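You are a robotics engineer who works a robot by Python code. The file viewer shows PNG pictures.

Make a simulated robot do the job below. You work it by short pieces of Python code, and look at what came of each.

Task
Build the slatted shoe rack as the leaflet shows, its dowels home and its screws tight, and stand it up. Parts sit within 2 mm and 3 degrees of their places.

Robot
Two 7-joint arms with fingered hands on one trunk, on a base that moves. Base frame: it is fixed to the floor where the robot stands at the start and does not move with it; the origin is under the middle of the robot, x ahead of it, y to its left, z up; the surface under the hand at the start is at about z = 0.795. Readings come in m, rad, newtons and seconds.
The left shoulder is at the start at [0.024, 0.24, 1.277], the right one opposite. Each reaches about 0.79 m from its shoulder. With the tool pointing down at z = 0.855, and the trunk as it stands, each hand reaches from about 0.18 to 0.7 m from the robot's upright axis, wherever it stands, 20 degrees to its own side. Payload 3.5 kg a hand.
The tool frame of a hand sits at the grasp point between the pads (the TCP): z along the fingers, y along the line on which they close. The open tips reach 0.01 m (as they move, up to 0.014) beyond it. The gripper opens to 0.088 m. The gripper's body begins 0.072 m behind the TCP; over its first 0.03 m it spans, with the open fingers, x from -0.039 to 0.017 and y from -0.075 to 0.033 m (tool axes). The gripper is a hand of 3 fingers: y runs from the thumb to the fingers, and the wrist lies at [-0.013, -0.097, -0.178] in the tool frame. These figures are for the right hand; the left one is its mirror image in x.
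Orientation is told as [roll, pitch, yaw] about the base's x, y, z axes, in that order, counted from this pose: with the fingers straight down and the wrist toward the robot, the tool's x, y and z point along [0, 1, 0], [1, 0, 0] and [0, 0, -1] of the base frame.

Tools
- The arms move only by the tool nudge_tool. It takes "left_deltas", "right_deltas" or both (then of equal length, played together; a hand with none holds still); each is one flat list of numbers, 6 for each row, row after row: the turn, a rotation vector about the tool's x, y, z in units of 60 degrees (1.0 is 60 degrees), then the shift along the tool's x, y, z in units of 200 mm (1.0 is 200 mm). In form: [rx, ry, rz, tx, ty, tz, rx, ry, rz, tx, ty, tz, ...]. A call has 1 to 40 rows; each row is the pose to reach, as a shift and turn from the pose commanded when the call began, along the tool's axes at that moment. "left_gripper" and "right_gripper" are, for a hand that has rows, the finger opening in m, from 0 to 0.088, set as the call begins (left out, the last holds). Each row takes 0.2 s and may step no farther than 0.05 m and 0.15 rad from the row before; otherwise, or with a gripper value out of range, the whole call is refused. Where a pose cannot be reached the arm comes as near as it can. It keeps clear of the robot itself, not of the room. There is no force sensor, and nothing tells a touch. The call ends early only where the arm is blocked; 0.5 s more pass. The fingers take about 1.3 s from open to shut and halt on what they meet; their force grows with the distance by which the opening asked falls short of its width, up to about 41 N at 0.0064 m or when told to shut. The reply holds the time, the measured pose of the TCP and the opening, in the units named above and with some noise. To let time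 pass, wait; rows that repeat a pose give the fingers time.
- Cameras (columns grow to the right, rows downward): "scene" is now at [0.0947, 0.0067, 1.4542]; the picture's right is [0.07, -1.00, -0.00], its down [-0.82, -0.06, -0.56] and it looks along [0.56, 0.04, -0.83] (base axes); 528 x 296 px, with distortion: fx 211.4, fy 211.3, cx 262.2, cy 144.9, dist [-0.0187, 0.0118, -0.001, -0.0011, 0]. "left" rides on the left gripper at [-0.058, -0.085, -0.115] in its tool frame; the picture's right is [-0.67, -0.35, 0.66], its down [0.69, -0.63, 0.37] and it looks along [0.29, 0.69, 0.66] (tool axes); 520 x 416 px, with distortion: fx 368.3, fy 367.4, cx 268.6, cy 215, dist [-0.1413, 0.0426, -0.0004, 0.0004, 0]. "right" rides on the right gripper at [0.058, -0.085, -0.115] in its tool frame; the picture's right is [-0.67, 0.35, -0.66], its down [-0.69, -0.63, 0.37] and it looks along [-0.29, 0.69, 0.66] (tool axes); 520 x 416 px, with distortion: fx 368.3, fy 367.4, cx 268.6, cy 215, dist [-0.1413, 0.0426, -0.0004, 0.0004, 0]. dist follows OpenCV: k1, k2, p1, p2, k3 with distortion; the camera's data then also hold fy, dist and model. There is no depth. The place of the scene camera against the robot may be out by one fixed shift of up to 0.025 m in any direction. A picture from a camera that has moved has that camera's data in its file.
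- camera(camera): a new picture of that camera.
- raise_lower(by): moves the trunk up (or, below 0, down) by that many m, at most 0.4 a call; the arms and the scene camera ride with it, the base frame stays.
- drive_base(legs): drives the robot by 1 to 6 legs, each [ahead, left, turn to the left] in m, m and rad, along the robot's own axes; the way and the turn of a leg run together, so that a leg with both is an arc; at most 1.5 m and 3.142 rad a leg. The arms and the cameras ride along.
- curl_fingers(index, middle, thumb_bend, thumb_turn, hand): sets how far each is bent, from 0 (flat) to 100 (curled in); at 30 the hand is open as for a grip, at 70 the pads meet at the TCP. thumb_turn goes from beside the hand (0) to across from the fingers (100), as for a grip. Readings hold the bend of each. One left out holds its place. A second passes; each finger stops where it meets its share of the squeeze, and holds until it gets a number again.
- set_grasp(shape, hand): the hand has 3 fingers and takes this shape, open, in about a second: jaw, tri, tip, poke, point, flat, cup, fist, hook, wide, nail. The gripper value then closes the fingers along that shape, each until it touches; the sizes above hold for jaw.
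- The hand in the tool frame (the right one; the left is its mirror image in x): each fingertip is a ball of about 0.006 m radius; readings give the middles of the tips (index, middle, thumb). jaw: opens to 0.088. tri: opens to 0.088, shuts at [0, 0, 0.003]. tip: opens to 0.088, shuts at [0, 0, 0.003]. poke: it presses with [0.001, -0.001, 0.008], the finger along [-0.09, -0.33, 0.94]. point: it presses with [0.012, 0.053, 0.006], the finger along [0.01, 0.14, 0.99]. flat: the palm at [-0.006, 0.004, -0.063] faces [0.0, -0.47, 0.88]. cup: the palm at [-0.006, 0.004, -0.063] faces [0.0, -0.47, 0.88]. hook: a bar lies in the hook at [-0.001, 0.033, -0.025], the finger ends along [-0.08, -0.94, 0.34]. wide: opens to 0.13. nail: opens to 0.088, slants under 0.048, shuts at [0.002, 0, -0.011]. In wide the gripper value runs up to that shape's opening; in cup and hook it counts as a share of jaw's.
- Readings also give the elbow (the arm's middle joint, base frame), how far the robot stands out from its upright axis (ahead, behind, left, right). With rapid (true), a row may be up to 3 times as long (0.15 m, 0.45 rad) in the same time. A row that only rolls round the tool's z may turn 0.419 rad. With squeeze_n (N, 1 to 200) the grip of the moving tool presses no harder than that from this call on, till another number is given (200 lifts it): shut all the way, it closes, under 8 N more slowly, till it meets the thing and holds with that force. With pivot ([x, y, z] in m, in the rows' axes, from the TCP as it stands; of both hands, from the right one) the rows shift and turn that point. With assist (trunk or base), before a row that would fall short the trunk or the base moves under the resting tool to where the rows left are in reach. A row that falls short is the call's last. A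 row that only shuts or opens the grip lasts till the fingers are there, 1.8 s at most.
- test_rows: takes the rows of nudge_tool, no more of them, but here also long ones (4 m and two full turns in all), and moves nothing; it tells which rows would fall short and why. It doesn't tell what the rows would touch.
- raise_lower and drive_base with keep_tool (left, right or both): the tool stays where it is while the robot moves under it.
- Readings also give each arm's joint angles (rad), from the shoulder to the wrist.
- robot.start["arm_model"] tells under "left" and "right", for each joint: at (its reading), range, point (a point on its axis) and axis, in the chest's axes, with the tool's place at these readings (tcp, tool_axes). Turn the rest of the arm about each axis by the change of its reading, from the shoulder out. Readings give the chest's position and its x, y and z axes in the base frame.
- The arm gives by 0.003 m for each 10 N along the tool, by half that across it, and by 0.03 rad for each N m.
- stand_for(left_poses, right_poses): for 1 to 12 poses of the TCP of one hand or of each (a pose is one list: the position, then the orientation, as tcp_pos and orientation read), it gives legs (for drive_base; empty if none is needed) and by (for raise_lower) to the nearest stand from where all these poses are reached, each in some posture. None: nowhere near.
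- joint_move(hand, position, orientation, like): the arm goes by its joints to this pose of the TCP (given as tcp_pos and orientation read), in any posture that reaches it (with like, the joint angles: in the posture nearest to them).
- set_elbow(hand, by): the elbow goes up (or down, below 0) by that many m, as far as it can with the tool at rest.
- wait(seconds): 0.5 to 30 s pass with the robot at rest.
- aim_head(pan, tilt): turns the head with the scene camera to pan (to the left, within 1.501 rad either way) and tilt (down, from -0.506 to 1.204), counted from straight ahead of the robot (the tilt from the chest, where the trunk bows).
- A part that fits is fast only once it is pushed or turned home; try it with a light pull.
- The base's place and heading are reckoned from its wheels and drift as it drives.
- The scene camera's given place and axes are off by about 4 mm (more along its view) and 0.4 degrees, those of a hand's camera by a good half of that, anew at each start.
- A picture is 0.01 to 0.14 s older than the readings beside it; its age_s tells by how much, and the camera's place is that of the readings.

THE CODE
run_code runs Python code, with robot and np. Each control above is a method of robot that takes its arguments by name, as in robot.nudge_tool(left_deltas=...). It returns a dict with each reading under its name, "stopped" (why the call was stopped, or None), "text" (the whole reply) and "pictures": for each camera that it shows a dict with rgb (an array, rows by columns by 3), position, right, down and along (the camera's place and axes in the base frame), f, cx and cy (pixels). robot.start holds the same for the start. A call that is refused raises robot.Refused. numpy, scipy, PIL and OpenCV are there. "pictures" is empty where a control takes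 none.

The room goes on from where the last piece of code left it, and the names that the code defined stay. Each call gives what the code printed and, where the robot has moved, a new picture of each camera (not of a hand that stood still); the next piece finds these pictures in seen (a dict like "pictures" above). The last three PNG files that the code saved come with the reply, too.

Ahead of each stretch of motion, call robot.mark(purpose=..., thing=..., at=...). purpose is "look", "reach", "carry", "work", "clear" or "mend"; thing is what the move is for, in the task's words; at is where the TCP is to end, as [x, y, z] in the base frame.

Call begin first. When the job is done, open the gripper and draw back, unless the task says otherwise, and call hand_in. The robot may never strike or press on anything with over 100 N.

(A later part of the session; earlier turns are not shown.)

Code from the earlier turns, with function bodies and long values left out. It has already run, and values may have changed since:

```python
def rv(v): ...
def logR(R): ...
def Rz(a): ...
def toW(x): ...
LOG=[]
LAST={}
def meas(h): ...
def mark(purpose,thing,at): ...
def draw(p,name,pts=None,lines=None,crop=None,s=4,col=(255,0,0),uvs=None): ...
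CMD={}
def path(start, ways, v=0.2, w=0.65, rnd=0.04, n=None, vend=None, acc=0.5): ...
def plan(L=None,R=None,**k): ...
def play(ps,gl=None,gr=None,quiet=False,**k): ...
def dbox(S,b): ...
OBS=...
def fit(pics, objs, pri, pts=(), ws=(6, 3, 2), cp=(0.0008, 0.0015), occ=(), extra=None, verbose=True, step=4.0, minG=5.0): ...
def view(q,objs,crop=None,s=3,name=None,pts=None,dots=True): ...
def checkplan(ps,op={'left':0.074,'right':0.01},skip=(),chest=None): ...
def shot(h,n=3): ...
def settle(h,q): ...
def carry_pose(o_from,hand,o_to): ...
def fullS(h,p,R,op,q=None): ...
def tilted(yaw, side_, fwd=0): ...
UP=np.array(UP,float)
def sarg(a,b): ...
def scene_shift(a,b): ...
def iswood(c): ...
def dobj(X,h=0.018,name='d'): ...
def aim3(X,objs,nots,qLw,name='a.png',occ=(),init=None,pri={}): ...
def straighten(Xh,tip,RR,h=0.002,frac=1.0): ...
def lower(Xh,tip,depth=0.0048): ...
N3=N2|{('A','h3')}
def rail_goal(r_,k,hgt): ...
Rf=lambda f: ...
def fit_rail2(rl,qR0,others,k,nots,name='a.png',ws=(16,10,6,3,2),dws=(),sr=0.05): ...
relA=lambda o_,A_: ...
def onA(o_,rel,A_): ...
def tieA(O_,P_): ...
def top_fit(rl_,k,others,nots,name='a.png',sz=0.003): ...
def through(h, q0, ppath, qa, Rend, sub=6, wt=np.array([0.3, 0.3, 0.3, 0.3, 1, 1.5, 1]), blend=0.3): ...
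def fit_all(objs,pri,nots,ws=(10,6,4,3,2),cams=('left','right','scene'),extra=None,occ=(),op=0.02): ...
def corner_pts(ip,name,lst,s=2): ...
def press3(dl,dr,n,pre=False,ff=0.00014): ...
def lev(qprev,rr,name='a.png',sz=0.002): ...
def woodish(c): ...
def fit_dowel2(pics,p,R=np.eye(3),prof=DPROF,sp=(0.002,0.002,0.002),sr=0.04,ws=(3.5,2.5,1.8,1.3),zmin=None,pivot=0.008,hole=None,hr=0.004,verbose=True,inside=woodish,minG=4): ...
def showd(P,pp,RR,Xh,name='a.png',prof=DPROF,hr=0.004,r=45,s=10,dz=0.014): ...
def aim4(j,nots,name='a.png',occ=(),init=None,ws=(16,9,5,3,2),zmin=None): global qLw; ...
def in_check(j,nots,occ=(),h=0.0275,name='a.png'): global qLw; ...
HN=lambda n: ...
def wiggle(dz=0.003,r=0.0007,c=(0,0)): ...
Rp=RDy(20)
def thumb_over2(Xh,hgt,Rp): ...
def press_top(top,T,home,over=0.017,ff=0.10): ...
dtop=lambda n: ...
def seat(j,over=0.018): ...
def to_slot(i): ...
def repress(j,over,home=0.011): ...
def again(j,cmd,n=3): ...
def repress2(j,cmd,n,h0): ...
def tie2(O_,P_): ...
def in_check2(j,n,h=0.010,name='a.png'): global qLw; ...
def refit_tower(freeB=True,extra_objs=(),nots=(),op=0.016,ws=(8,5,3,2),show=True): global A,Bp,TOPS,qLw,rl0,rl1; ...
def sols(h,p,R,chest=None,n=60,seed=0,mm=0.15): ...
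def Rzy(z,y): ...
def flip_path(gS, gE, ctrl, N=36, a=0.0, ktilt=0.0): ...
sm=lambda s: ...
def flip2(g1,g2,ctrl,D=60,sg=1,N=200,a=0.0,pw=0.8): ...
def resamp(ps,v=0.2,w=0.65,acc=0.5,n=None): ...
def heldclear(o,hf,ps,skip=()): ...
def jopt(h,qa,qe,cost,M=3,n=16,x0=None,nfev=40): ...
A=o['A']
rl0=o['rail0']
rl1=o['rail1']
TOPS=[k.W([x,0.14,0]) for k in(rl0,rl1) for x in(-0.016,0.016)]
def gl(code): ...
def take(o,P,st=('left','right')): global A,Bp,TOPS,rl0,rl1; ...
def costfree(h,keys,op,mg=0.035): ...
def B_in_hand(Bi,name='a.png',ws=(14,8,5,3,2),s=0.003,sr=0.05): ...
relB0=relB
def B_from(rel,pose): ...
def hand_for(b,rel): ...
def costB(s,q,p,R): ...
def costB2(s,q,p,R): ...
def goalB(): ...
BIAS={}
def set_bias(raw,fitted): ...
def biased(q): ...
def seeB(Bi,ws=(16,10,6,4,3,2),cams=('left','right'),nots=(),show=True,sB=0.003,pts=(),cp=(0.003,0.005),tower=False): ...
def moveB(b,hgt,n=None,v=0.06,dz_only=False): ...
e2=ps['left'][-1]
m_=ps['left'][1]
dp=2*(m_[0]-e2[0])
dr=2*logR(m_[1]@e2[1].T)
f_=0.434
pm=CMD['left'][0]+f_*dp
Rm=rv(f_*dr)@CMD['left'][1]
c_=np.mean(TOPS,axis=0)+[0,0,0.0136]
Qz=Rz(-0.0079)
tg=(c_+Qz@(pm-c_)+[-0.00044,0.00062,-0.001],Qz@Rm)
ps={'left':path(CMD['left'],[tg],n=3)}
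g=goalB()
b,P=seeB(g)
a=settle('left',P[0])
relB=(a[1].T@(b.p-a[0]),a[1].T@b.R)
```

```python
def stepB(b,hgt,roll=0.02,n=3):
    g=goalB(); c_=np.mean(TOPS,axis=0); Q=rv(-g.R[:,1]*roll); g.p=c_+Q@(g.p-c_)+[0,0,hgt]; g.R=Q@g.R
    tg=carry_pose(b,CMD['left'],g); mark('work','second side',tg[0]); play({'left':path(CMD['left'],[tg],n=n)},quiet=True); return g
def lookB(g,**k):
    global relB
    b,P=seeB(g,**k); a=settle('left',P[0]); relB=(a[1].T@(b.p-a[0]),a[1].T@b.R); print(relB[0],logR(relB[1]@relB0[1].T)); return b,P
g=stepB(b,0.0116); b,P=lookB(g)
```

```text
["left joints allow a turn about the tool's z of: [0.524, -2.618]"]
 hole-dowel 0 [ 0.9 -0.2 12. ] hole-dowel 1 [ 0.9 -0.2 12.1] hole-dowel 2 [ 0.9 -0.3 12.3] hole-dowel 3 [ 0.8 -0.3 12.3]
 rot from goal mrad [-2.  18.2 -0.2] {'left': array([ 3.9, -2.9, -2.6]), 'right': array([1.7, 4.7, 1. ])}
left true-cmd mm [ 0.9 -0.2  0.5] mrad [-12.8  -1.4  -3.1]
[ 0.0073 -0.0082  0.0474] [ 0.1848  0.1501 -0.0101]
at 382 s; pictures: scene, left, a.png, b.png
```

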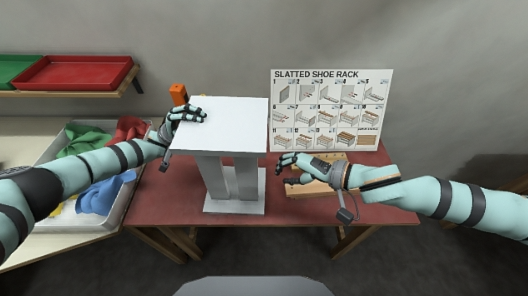

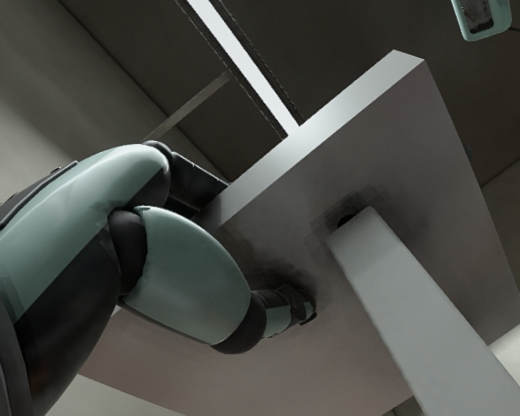

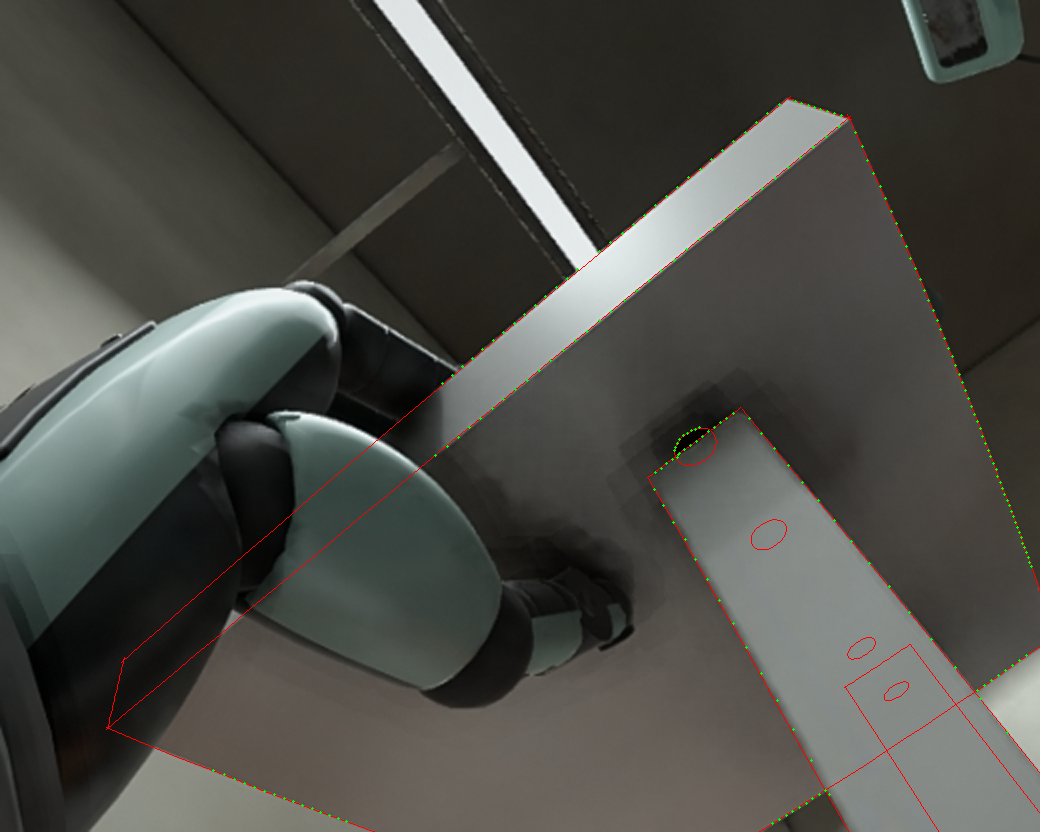

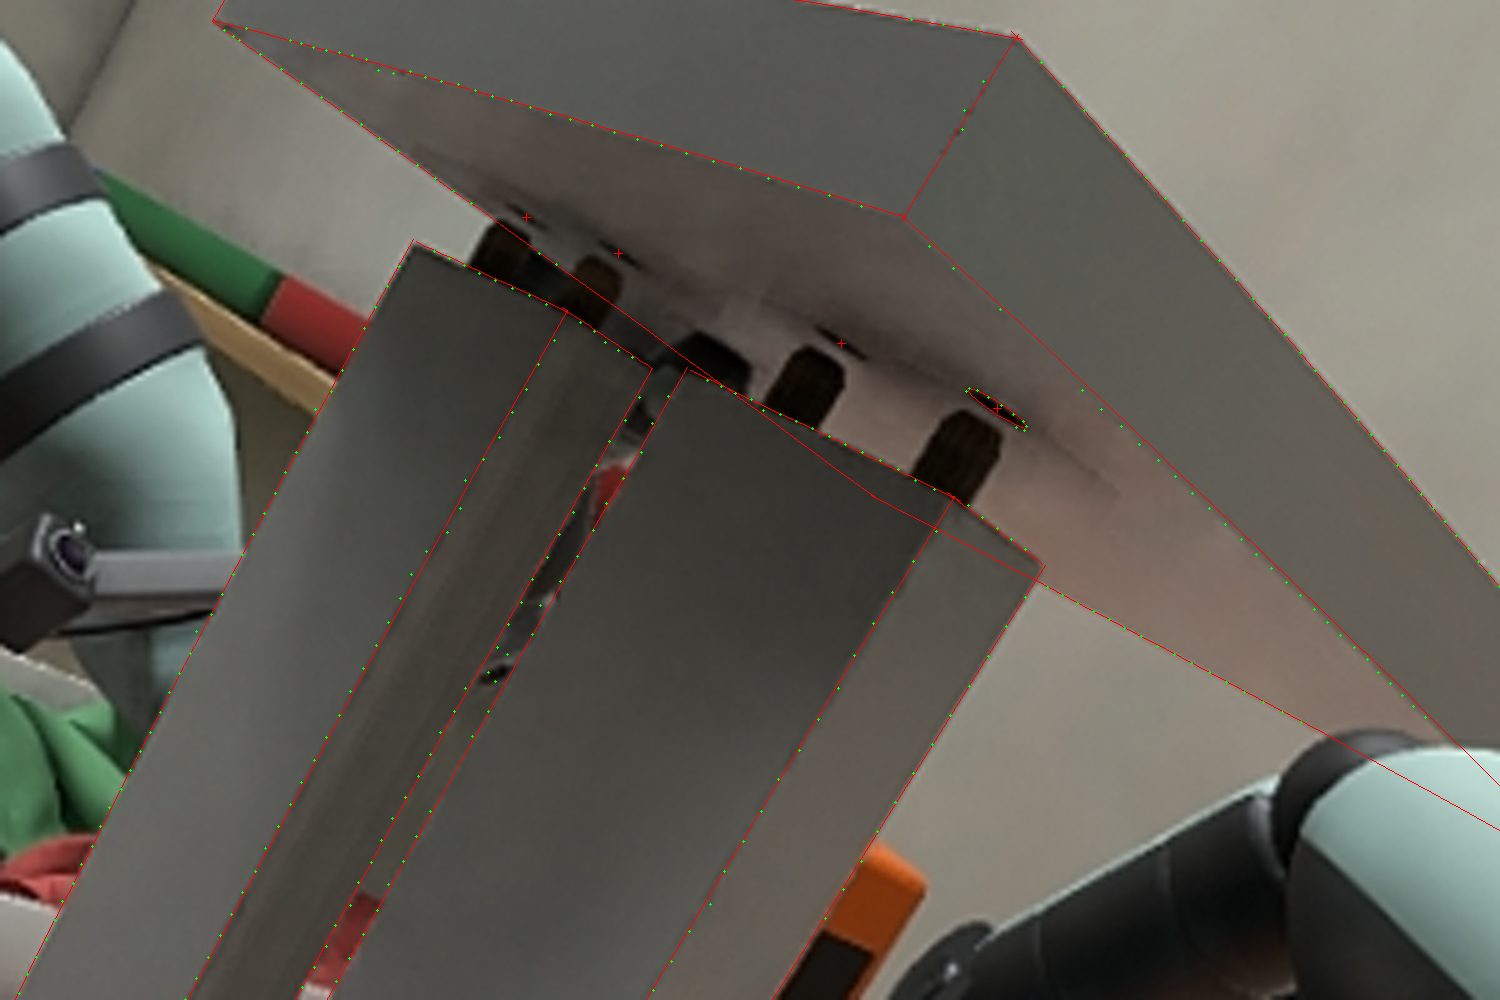

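```python
p0,R0=CMD['left']; d=np.array([-0.0007,0.0002,0]); mark('work','second side',p0+d-[0,0,0.0058])
play({'left':[(p0+d-[0,0,z],R0) for z in(0.0008,0.0022,0.004,0.0058)]},quiet=True)
g=goalB(); g.p=g.p+[0,0,0.007]; b,P=lookB(g)
```

```text
["left joints allow a turn about the tool's z of: [0.524, -2.618]"]
 hole-dowel 0 [0.2 0.2 6.9] hole-dowel 1 [0.1 0.2 7.1] hole-dowel 2 [0.2 0.1 7.6] hole-dowel 3 [0.1 0.1 7.7]
 rot from goal mrad [-5.7 13.   0.1] {'left': array([ 3.6, -3.1, -3.5]), 'right': array([1.7, 4.5, 1. ])}
left true-cmd mm [-0.2  0.3  0.8] mrad [-15.7  -2.1  -2.9]
[ 0.0074 -0.008   0.0474] [ 0.1845  0.1497 -0.0055]
at 383 s; pictures: scene, left, a.png, b.png
```

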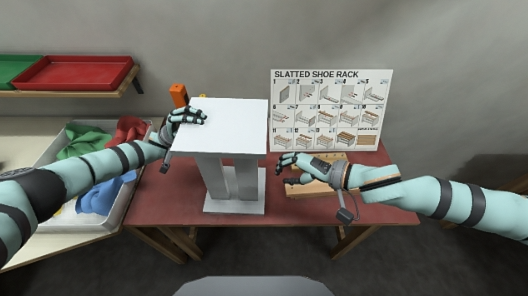

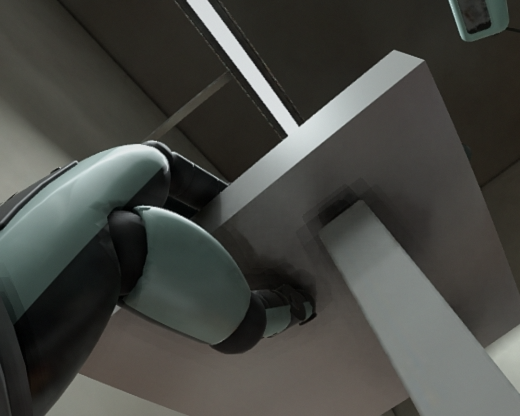

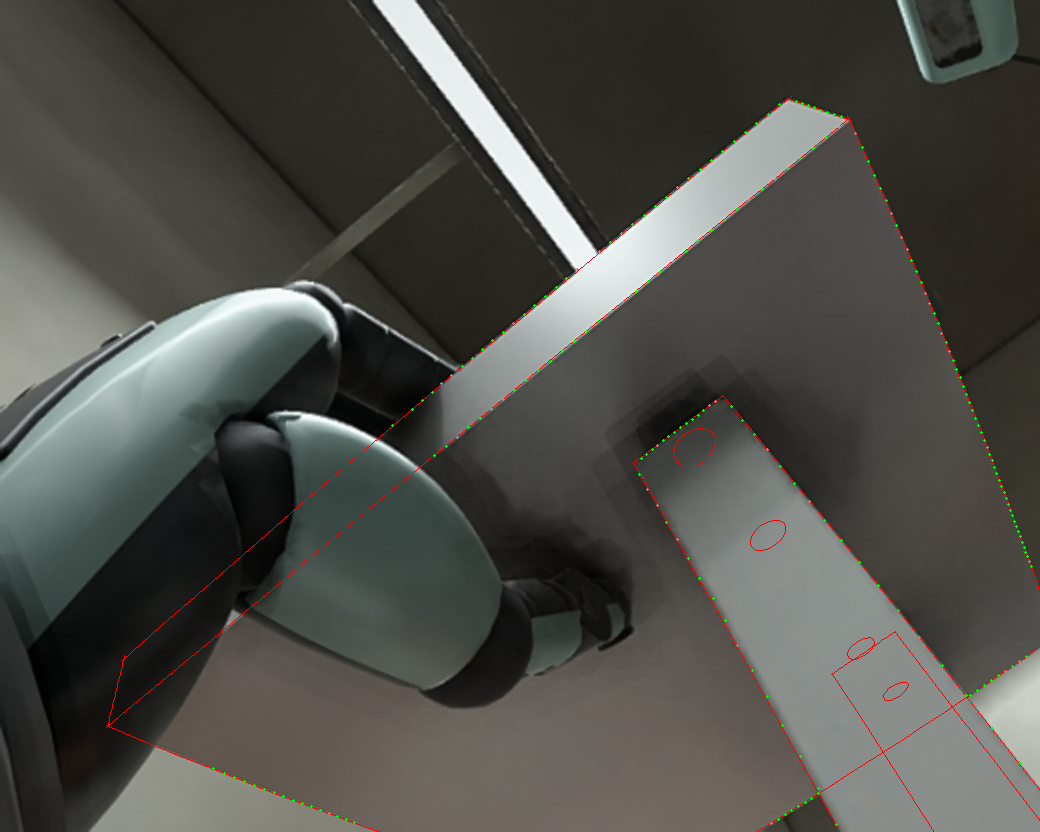

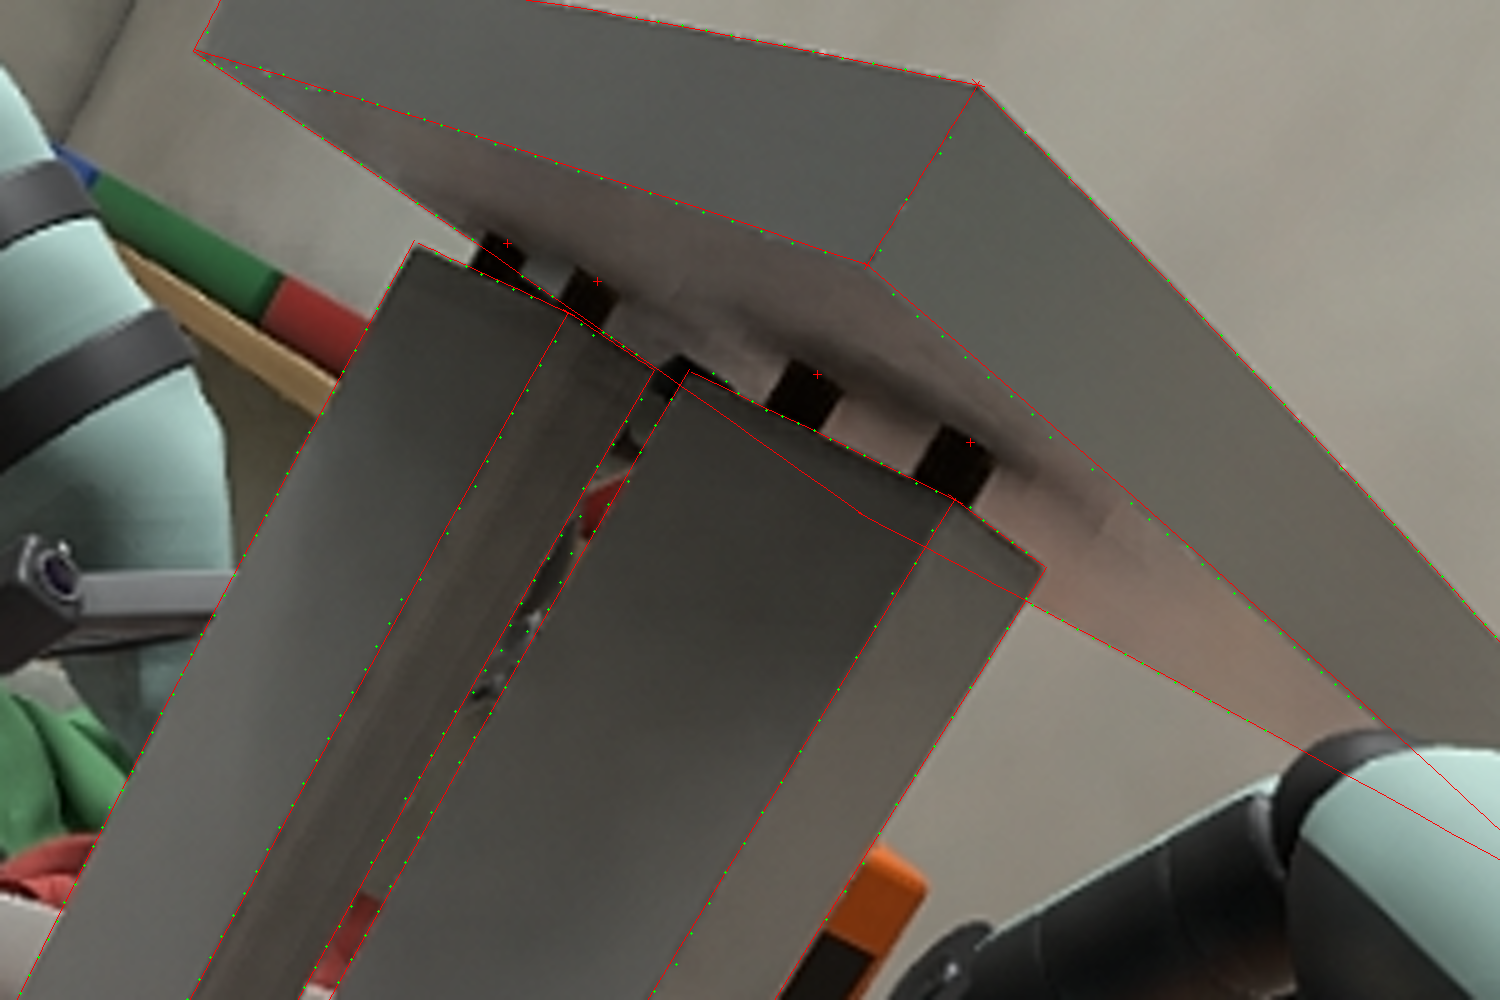

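```python
prev=None
for r in LOG:
    if 'left_tcp_pos' in r and 316<r['clock']<349:
        print(r['clock'],toW(r['left_tcp_pos']).round(4),toW(r['right_tcp_pos'])[2].round(4),r['chest axes'][0][2])
Bc=b; OBS['B']=Bc.box(); cM=np.mean(TOPS,axis=0); ztop=Bc.p[2]+0.009
tp=np.array([cM[0]-0.001,cM[1]-0.002,ztop+0.009+0.008]); pR0,RR0=CMD['right']
ps=plan(R=[(np.array([0.445,0.185,1.12]),rv(0.45*logR(Rp@RR0.T))@RR0),(np.array([0.475,0.27,1.175]),rv(0.9*logR(Rp@RR0.T))@RR0),(tp+[0,0,0.018],Rp),(tp,Rp)],v=0.2,rnd=0.04)
checkplan(ps,op={'left':0.012,'right':0.002}); print(sarg(fullS('right',tp-[0,0,0.012],Rp,0.002),fullS('left',*CMD['left'],0.012)),sarg(fullS('right',tp-[0,0,0.012],Rp,0.002),fullS('left',*CMD['left'],0.05)))
```

```text
317.6 [0.5814 0.405  1.1797] 1.1215 -0.0313
319.7 [0.5781 0.403  1.181 ] 1.1114 -0.0263
321.0 [0.5828 0.4048 1.181 ] 1.1246 -0.0308
323.0 [0.5779 0.4032 1.1804] 1.1114 -0.0259
324.5 [0.5829 0.4052 1.18  ] 1.1253 -0.0314
328.7 [0.5831 0.4039 1.1801] 0.8521 -0.0307
329.8 [0.5832 0.4039 1.1801] 0.8336 -0.0308
331.1 [0.5831 0.4039 1.1801] 0.8337 -0.0307
336.0 [0.5829 0.4046 1.1784] 1.1288 -0.0312
337.0 [0.5829 0.4047 1.1784] 1.1216 -0.0311
338.4 [0.5825 0.4046 1.1786] 1.1161 -0.0308
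341.0 [0.583  0.4048 1.1784] 1.1313 -0.0314
343.6 [0.5782 0.4032 1.1809] 1.1099 -0.0258
344.9 [0.5823 0.405  1.179 ] 1.1236 -0.0307
346.1 [0.5827 0.4053 1.1786] 1.1188 -0.0312
348.2 [0.5781 0.404  1.1802] 1.1129 -0.0252
348.8 [0.5861 0.4051 1.1773] 1.1093 -0.0341
right ik err 0.0002 max dq [0.2  0.15 0.06 0.14 0.21 0.29 0.18] end [ 1.58  0.5  -1.26  1.94  1.52 -1.76  1.98] [(49, 'B'), (43, 'B'), (40, 'B'), (42, 'B'), (30, 'B'), (26, 'B'), (38, 'B'), (38, 'B'), (28, 'B'), (14, 'B'), (7, 'B')]
every row is in reach
(np.float64(0.0243), 2, 0) (np.float64(0.0209), 3, 0)
at 383 s; pictures: scene
```

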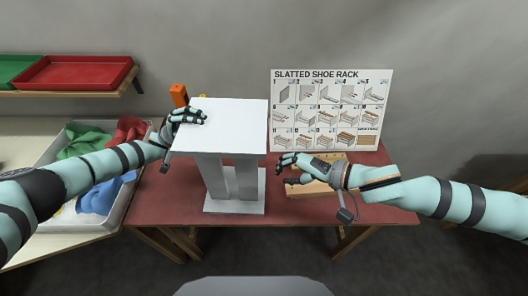

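```python
mark('reach','second side',tp-[0,0,0.008]); play(ps,gr=0.002,squeeze_n=41); print(LAST['right_fingertips'])
BIAS.pop('right'); b,P=seeB(b,show=False); view(P[0],[A,rl0,rl1,b],s=2,name='a.png'); view(P[1],[A,rl0,rl1,b],s=2,name='b.png')
a=settle('right',P[1]); print(a[0]-[cM[0],cM[1],b.p[2]+0.009],meas('right')[0]-a[0])
```

```text
right n 11 at [0.4881 0.3386 1.1332] err mm [ 2.4 -1.1 -0.5] rot [0.001 0.006 0.002] grip 0.0022 q [ 1.62  0.52 -1.29  1.95  1.53 -1.72  1.97]
["right joints allow a turn about the tool's z of: [1.222, -2.443]"]
[[0.0051, 0.0066, 0.0033], [-0.0093, 0.007, 0.0027], [0.0001, -0.0068, 0.002]]
 hole-dowel 0 [0.1 0.1 6.7] hole-dowel 1 [0.1 0.1 6.8] hole-dowel 2 [0.2 0.  7.3] hole-dowel 3 [0.  0.  7.5]
 rot from goal mrad [-6.8  7.7 -0.1] {'left': array([ 3.7, -3. , -3.3]), 'right': array([ 2.3,  3. , -0.9])}
right true-cmd mm [ 2.8 -1.  -1.3] mrad [ 0.4  6.9 -2.4]
[ 0.0018 -0.003   0.0157] [-0.0004 -0.0001  0.0009]
at 387 s; pictures: scene, right, a.png, b.png
```

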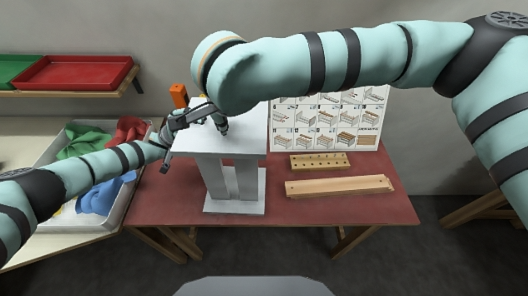

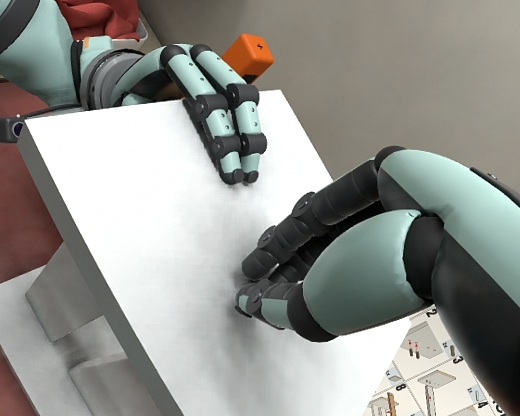

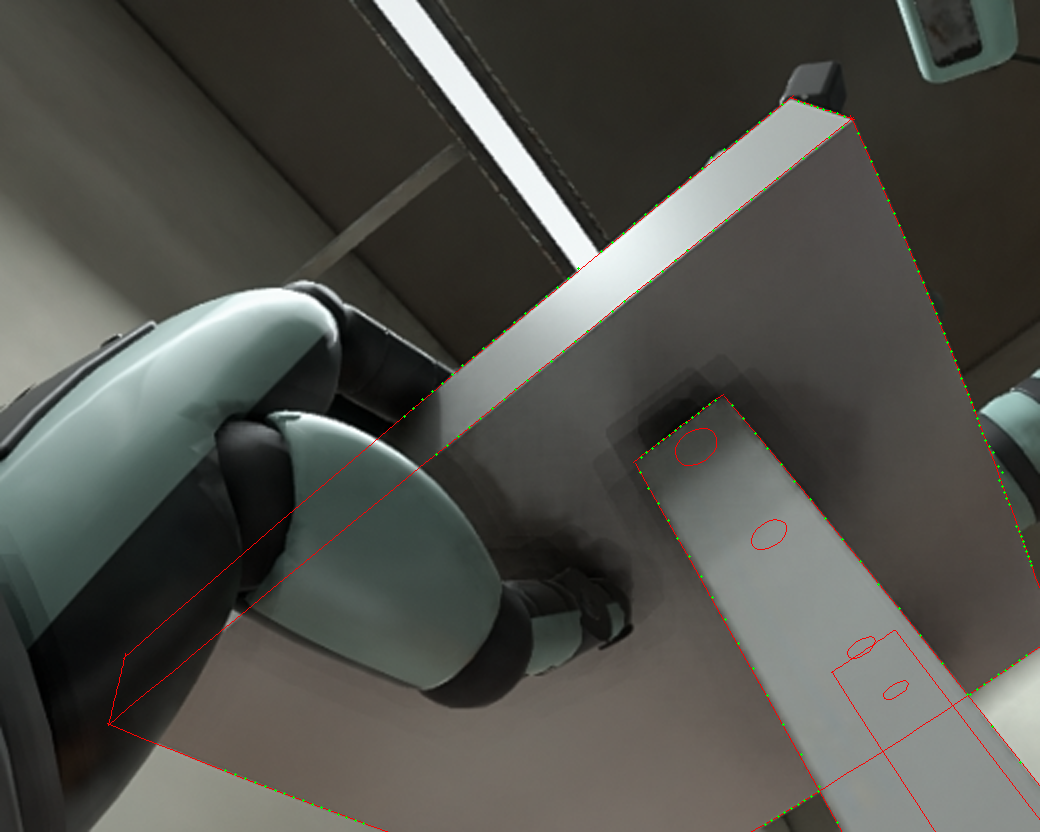

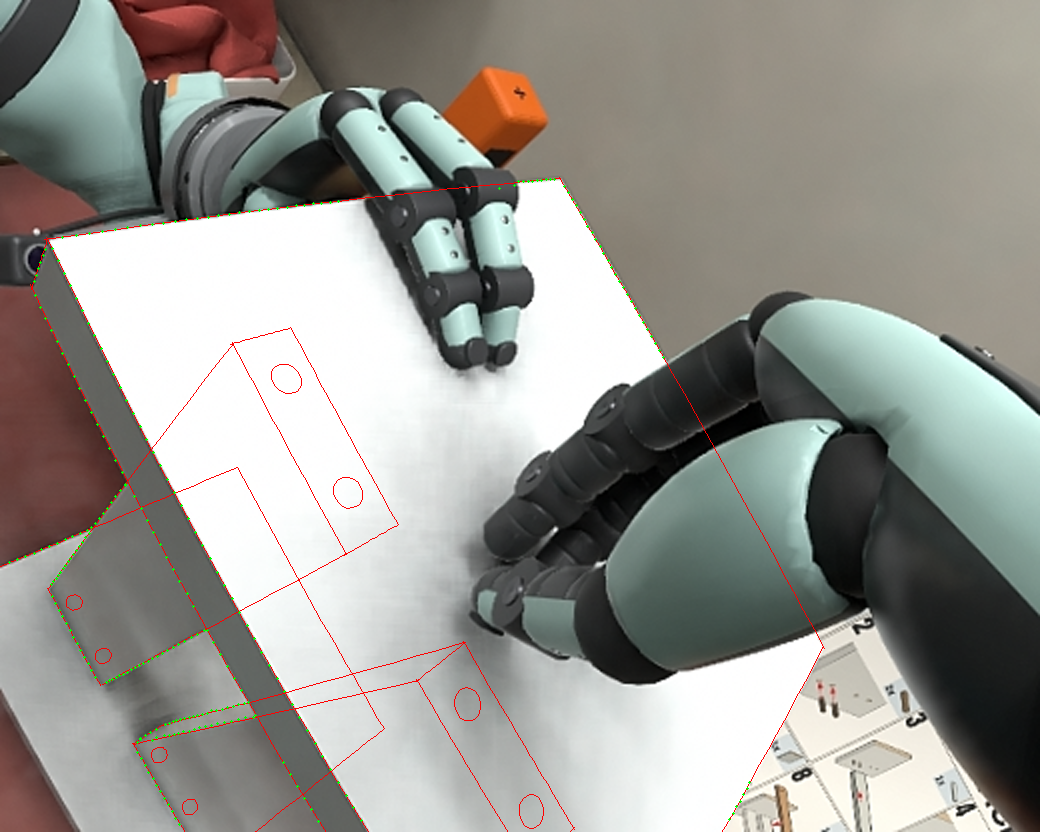

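```python
pR0,RR0=CMD['right']; pL0,RL0=CMD['left']; offR=meas('right')[0]-pR0
ztop=b.p[2]+0.009; c0=np.array([cM[0]-0.003,cM[1]-0.003,ztop+0.009]); pe=c0+[0.0012,0,-0.0135]
fr=[0.12,0.36,0.64,0.88,1.0]
psR=[(c0+[0,0,0.003],RR0),(c0+[0,0,0.0005],RR0)]+[(c0+(pe-c0)*f_,RR0) for f_ in fr]
psL=[(pL0,RL0)]*2+[(pL0+np.array([0.0025,0.0007,-0.0032])*f_,RL0) for f_ in fr]
mark('work','second side',c0-[0,0,0.007]); r=play({'left':psL,'right':psR},quiet=True); print('give',((meas('right')[0]-offR-pe)*1e3).round(1),r['right_fingertips'])
b,P=seeB(b,show=False); view(P[0],[A,rl0,rl1,b],s=2,name='a.png'); view(P[1],[A,rl0,rl1,b],s=2,name='b.png')
```

```text
["left joints allow a turn about the tool's z of: [0.349, -2.618]", "right joints allow a turn about the tool's z of: [1.047, -2.618]"]
give [-2.9  1.6 12.2] [[0.0047, 0.0059, 0.0037], [-0.0093, 0.007, 0.0027], [-0.0013, -0.0066, 0.0033]]
 hole-dowel 0 [0.  0.  4.1] hole-dowel 1 [-0.   0.   4.2] hole-dowel 2 [-0.  -0.1  4.6] hole-dowel 3 [-0.2 -0.1  4.7]
 rot from goal mrad [-5.4 -0.4 -0.9] {'left': array([ 4.1, -3.2, -1.4]), 'right': array([ 1.9,  3.8, -1.5])}
at 388 s; pictures: scene, right, a.png, b.png
```

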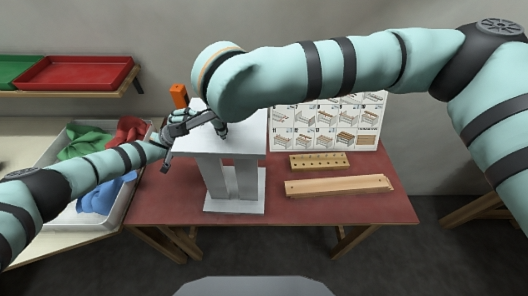

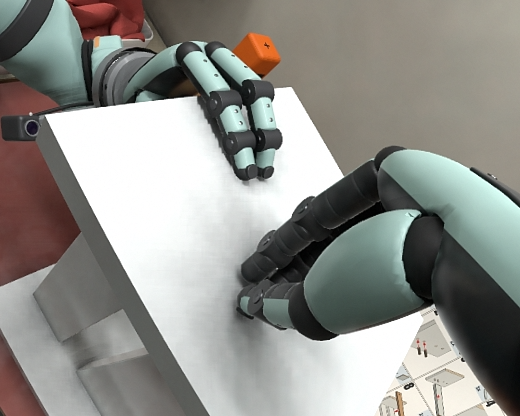

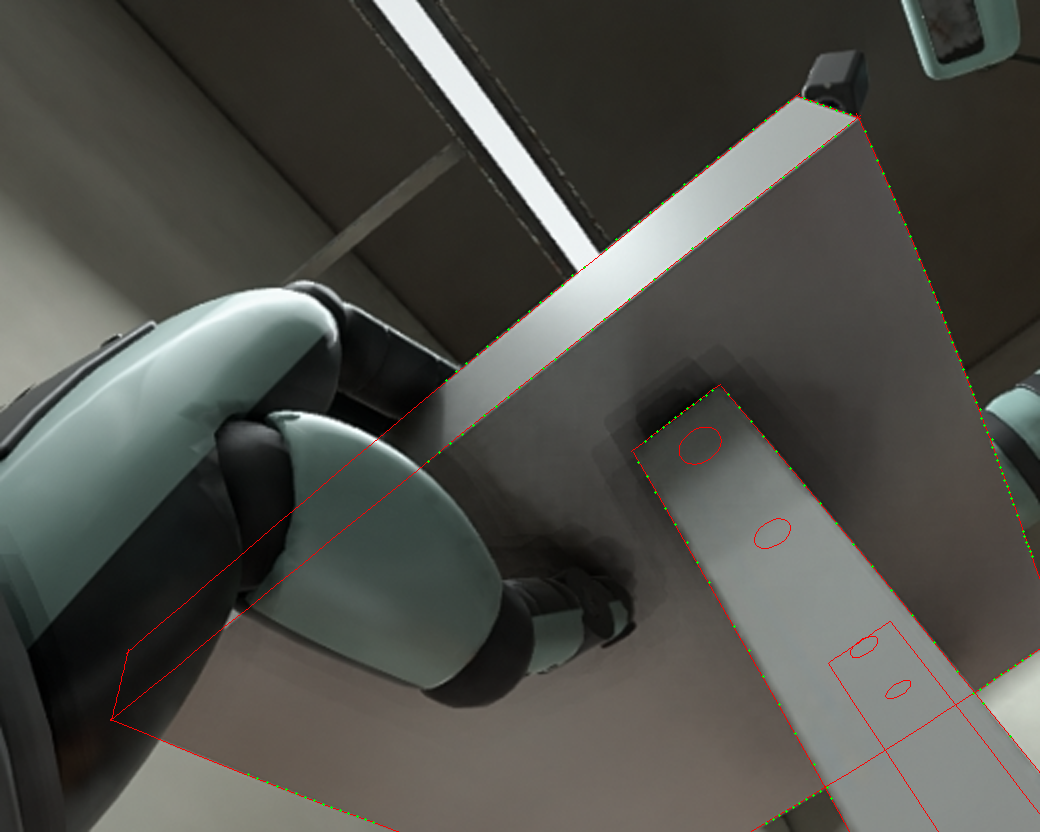

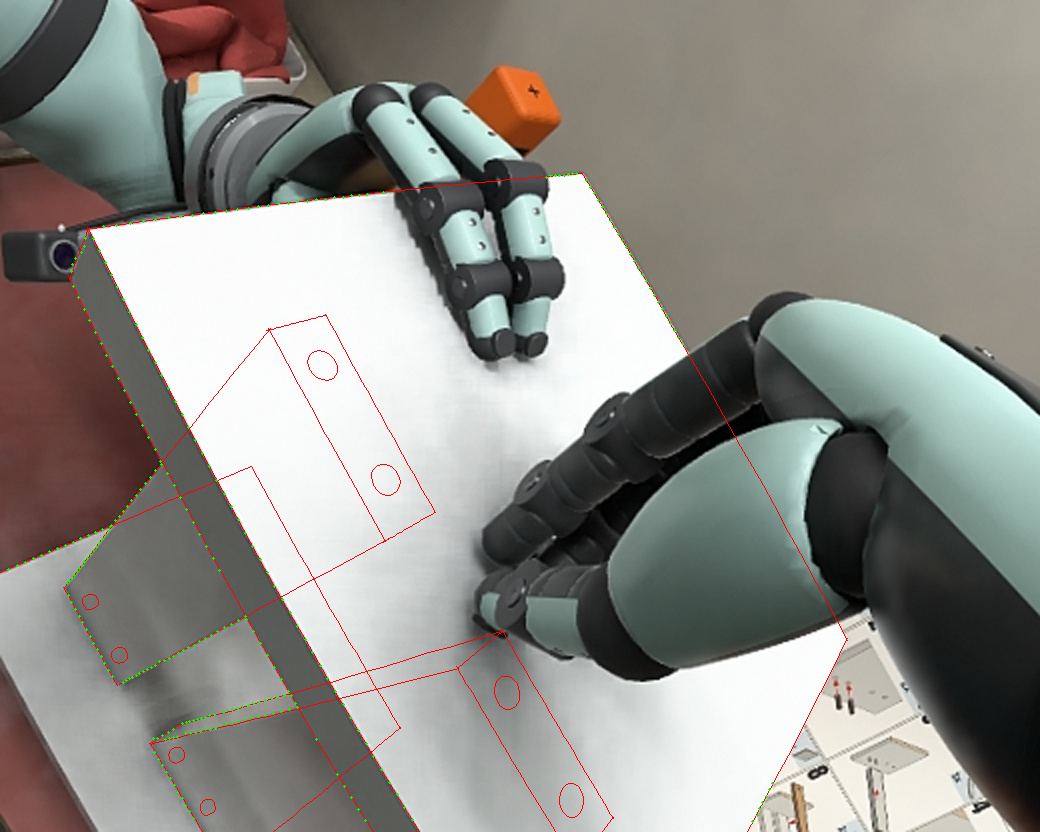

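```python
Bg=goalB(); gP=(Bg.W([0.010,-0.046,0]),Rzy(Bg.R[:,1],UP)); preP=(gP[0]-Bg.R[:,1]*0.085+[0,0,0.002],gP[1]); print(gP[0],preP[0])
pL0,RL0=CMD['left']; psL=[(pL0,RL0)]*3+path((pL0,RL0),[(pL0-Bg.R[:,1]*0.03,rv(0.3*logR(preP[1]@RL0.T))@RL0),preP],v=0.1,w=0.4)
pe2=pe+[0.0008,0,-0.0068]; N=len(psL); psR=[CMD['right']]*3+path(CMD['right'],[(pe2,RR0)],n=N-3)
print([round(dbox(fullS('left',p_,R_,0.05),Bg.box()).min(),3) for p_,R_ in psL])
mark('work','second side',c0-[0,0,0.007]); r=play({'left':psL,'right':psR},gl=0.05,quiet=True); print('give',((meas('right')[0]-offR-pe2)*1e3).round(1),r['right_fingertips'])
b,P=seeB(b,show=False); view(P[0],[A,rl0,rl1,b],s=2,name='a.png'); view(P[1],[A,rl0,rl1,b],s=2,name='b.png')
```

```text
[0.535  0.3853 1.1007] [0.5394 0.4702 1.1026]
[np.float64(0.004), np.float64(0.004), np.float64(0.004), np.float64(0.007), np.float64(0.012), np.float64(0.012), np.float64(0.013), np.float64(0.02), np.float64(0.028), np.float64(0.032)]
["left joints allow a turn about the tool's z of: [0.524, -2.618]", "right joints allow a turn about the tool's z of: [1.047, -2.618]"]
give [-4.4  2.2 15.9] [[0.0052, 0.0003, 0.0009], [-0.0091, 0.004, 0.0011], [-0.0022, -0.0011, 0.0001]]
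 hole-dowel 0 [-1.9 -0.5  3.9] hole-dowel 1 [-1.9 -0.5  3.8] hole-dowel 2 [-1.9 -0.6  3.6] hole-dowel 3 [-2.  -0.6  3.5]
 rot from goal mrad [ 2.8 -2.9 -0.2] {'left': array([ 5.2, -6. ,  1.2]), 'right': array([ 0.1,  2.9, -3.2])}
at 393 s; pictures: scene, left, a.png, b.png
```

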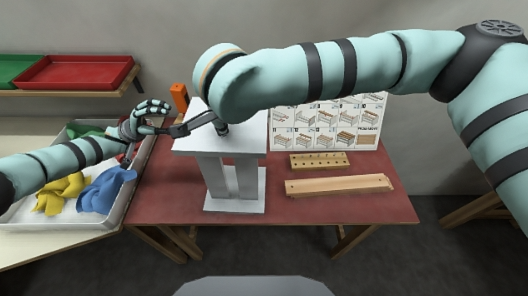

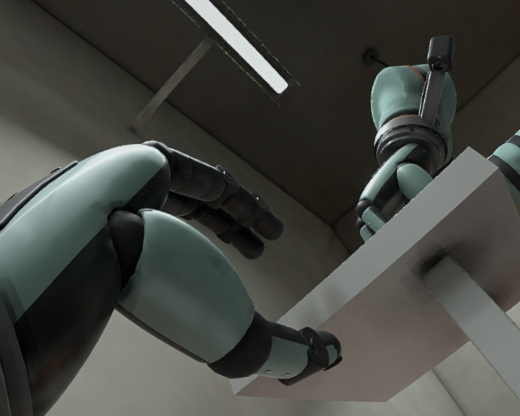

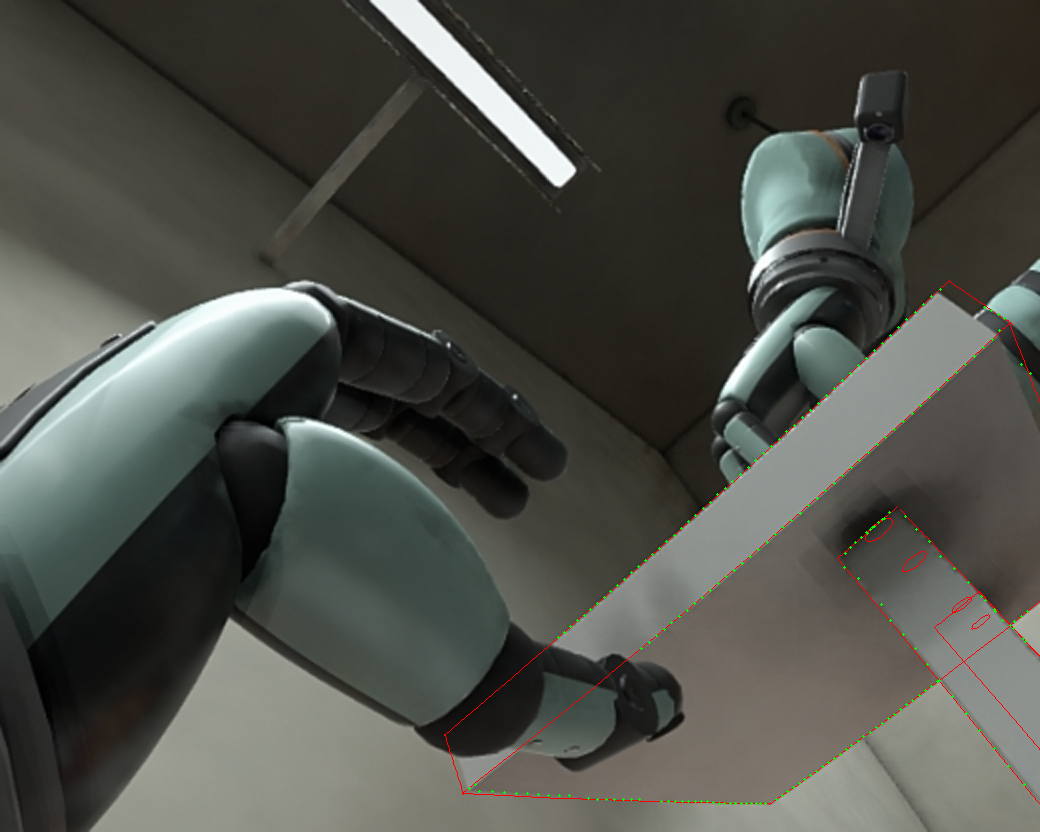

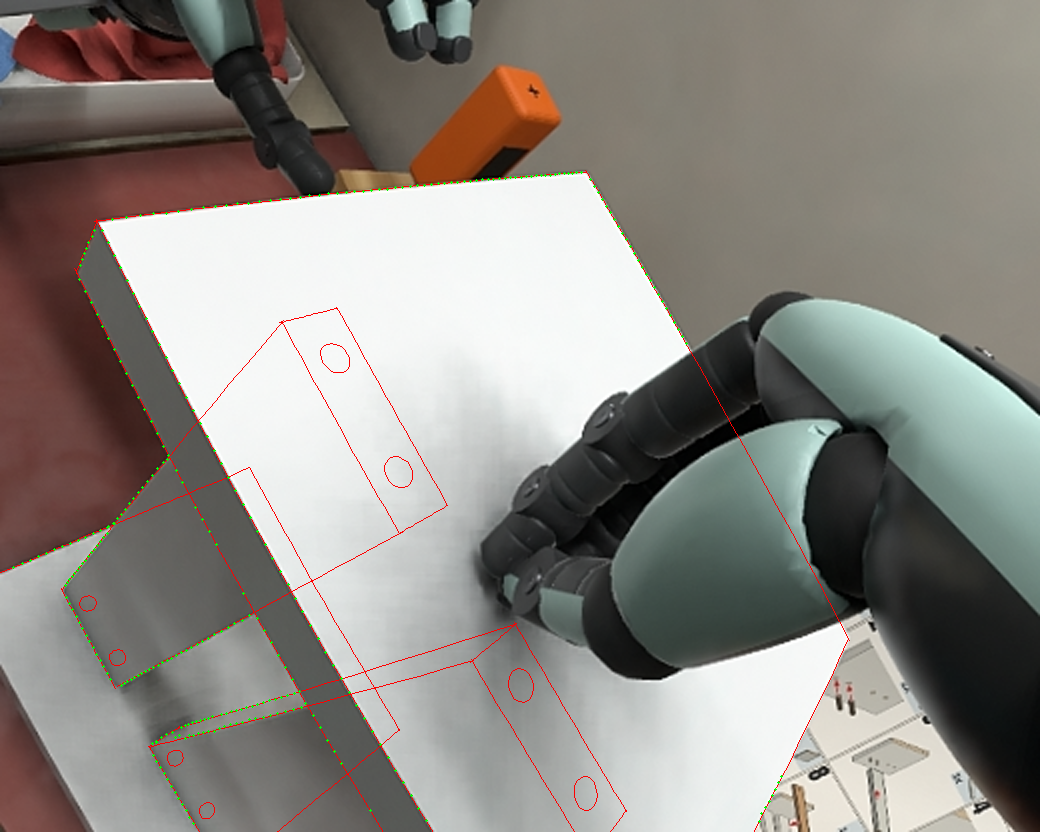

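```python
def gapB(gap0,pts=(),ws=(12,8,5,3,2),cams=('left','right'),cp=(0.003,0.005)):
    g=goalB(); Bi=g.copy(); Bi.p=g.p+[0,0,gap0]; qs=[]
    for c in cams:
        q=shot(c,4); q['cp']=cp; q['not']=N3|HN(4)|{(n_,'h%d'%i) for i in range(4) for n_ in 'AB'}; qs.append(biased(q))
    def ex(O_,P_):
        k=O_['B']; return np.concatenate([((k.hole(3-j)-TOPS[j])[:2])/0.0002 for j in(0,3)])
    o,P=fit(qs,[A,rl0,rl1,Bi],{'B':[0.002]*3+[0.02,0.01,0.003]+[0]*3},ws=ws,minG=2.5,verbose=False,pts=pts,extra=ex); b=o['B']
    for q,k in zip(qs,P): set_bias(q['raw'],k)
    print('gaps',[((b.hole(3-j)-TOPS[j])*1e3).round(1) for j in range(4)],'rot',(logR(b.R@g.R.T)*1e3).round(1),{k:(v[0]*1e3).round(1) for k,v in BIAS.items()})
    for q,n_ in zip(P,'abc'): view(q,o,s=2,name=n_+'.png')
    return b,P
BIAS.pop('left')
b,P=gapB(0.0035,pts=corner_pts(0,'B',[((-0.085,-0.095,-0.009),(941,293)),((-0.085,-0.095,0.009),(1000,338))]))
draw(P[0],'c.png',crop=(400,220,500,320),s=9)
```

```text
gaps [array([0.2, 0. , 3.9]), array([0.1, 0. , 3.9]), array([ 0.1, -0.1,  4.1]), array([-0.1, -0.1,  4.1])] rot [-1.6  0.7 -1.9] {'right': array([ 2.8,  3.1, -1.8]), 'left': array([ 4. , -3.9, -1.3])}
at 393 s; pictures: a.png, b.png, c.png
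```

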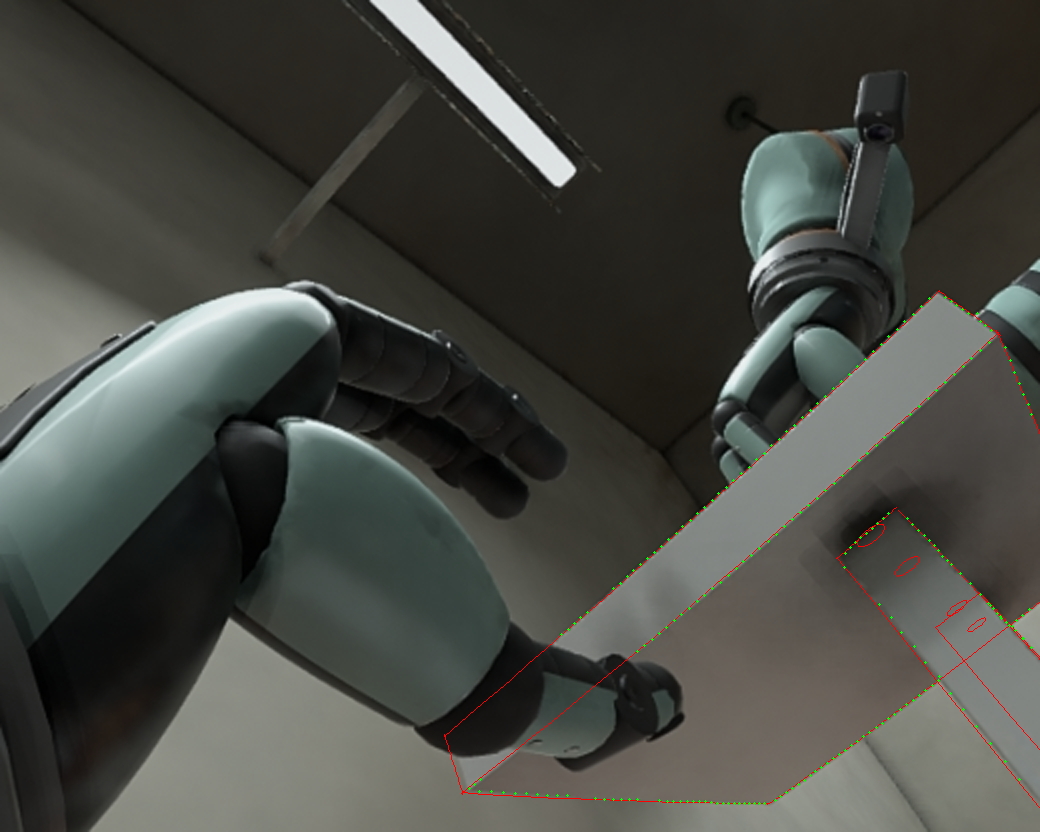

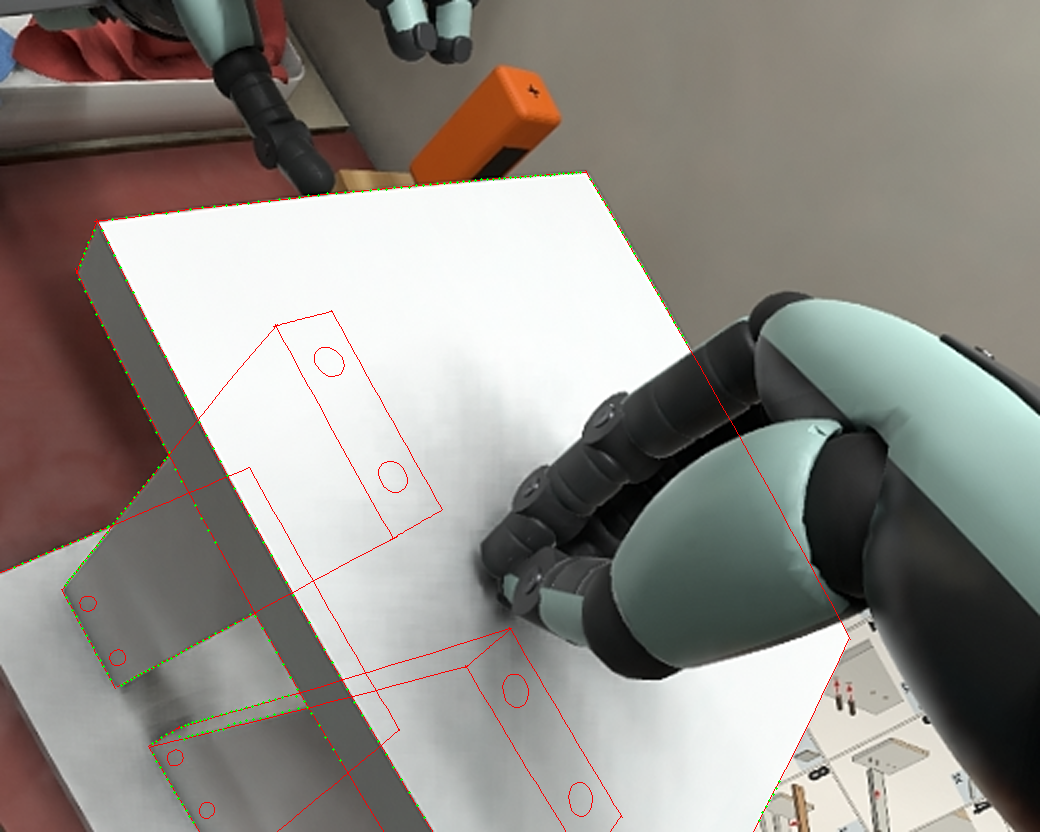

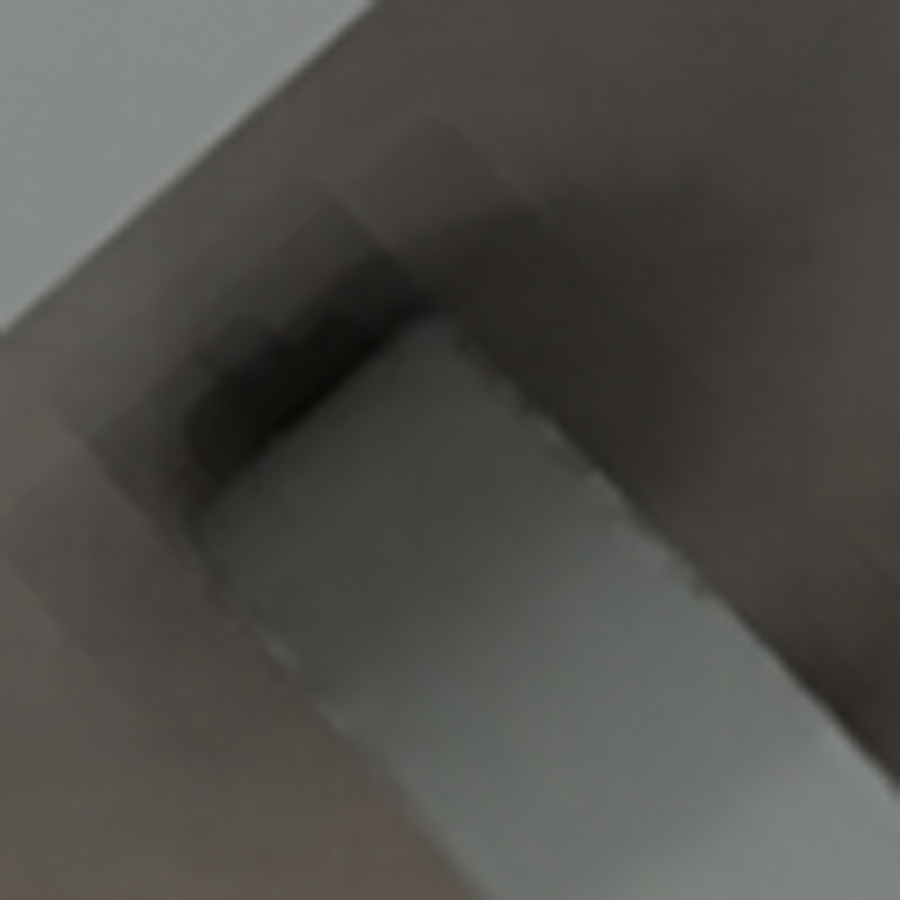

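```python
Rt_=tilted(20,0,-6); TT=np.array([0,-0.0265,0.003]); Bg=goalB()
def over(y,gap,h_=0.006): return Bg.W([-0.036,y,-0.009])+[0,0,gap+0.006+h_]-Rt_@TT
print((Rt_@np.array([0,0.026,0.003])-Rt_@TT)[2])
tg=over(0.052,0.004); up=c0+[0,0,0.008]
ps={'right':path(CMD['right'],[(up,RR0),(tg+[0,0,0.003],Rt_),(tg,Rt_)],v=0.09,rnd=0.008)}
mark('work','second side',tg-[0,0,0.01])
play({'right':ps['right'][:2]},quiet=True) if False else None
r=play(ps,gr=0.04); print(r['right_fingertips'])
b,P=gapB(0.004); a=settle('right',P[1]); print('thumb',Bg.R.T@(a[0]+a[1]@np.array(r['right_fingertips'][2])-Bg.p))
```

```text
0.005156792843722005
right n 7 at [0.5069 0.3004 1.133 ] err mm [-1.6  1.5  1.5] rot [0.004 0.001 0.003] grip 0.0416 q [ 1.57  0.65 -1.3   2.05  1.39 -1.7   1.95]
["right joints allow a turn about the tool's z of: [1.222, -2.618]"]
[[0.005, 0.0271, 0.0027], [-0.0091, 0.0255, 0.0032], [0.001, -0.0274, 0.0015]]
gaps [array([0.4, 0.1, 3.9]), array([0.3, 0.1, 3.9]), array([0.2, 0. , 4.2]), array([-0. ,  0. ,  4.2])] rot [-2.9  1.4 -3. ] {'right': array([ 2.5,  3.5, -1.9]), 'left': array([ 3.4, -3.3, -1.9])}
right true-cmd mm [-1.6  2.1  0.7] mrad [ 0.   1.9 -3.9]
thumb [-0.0391  0.0493 -0.0271]
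at 395 s; pictures: scene, right, left, a.png, b.png
```

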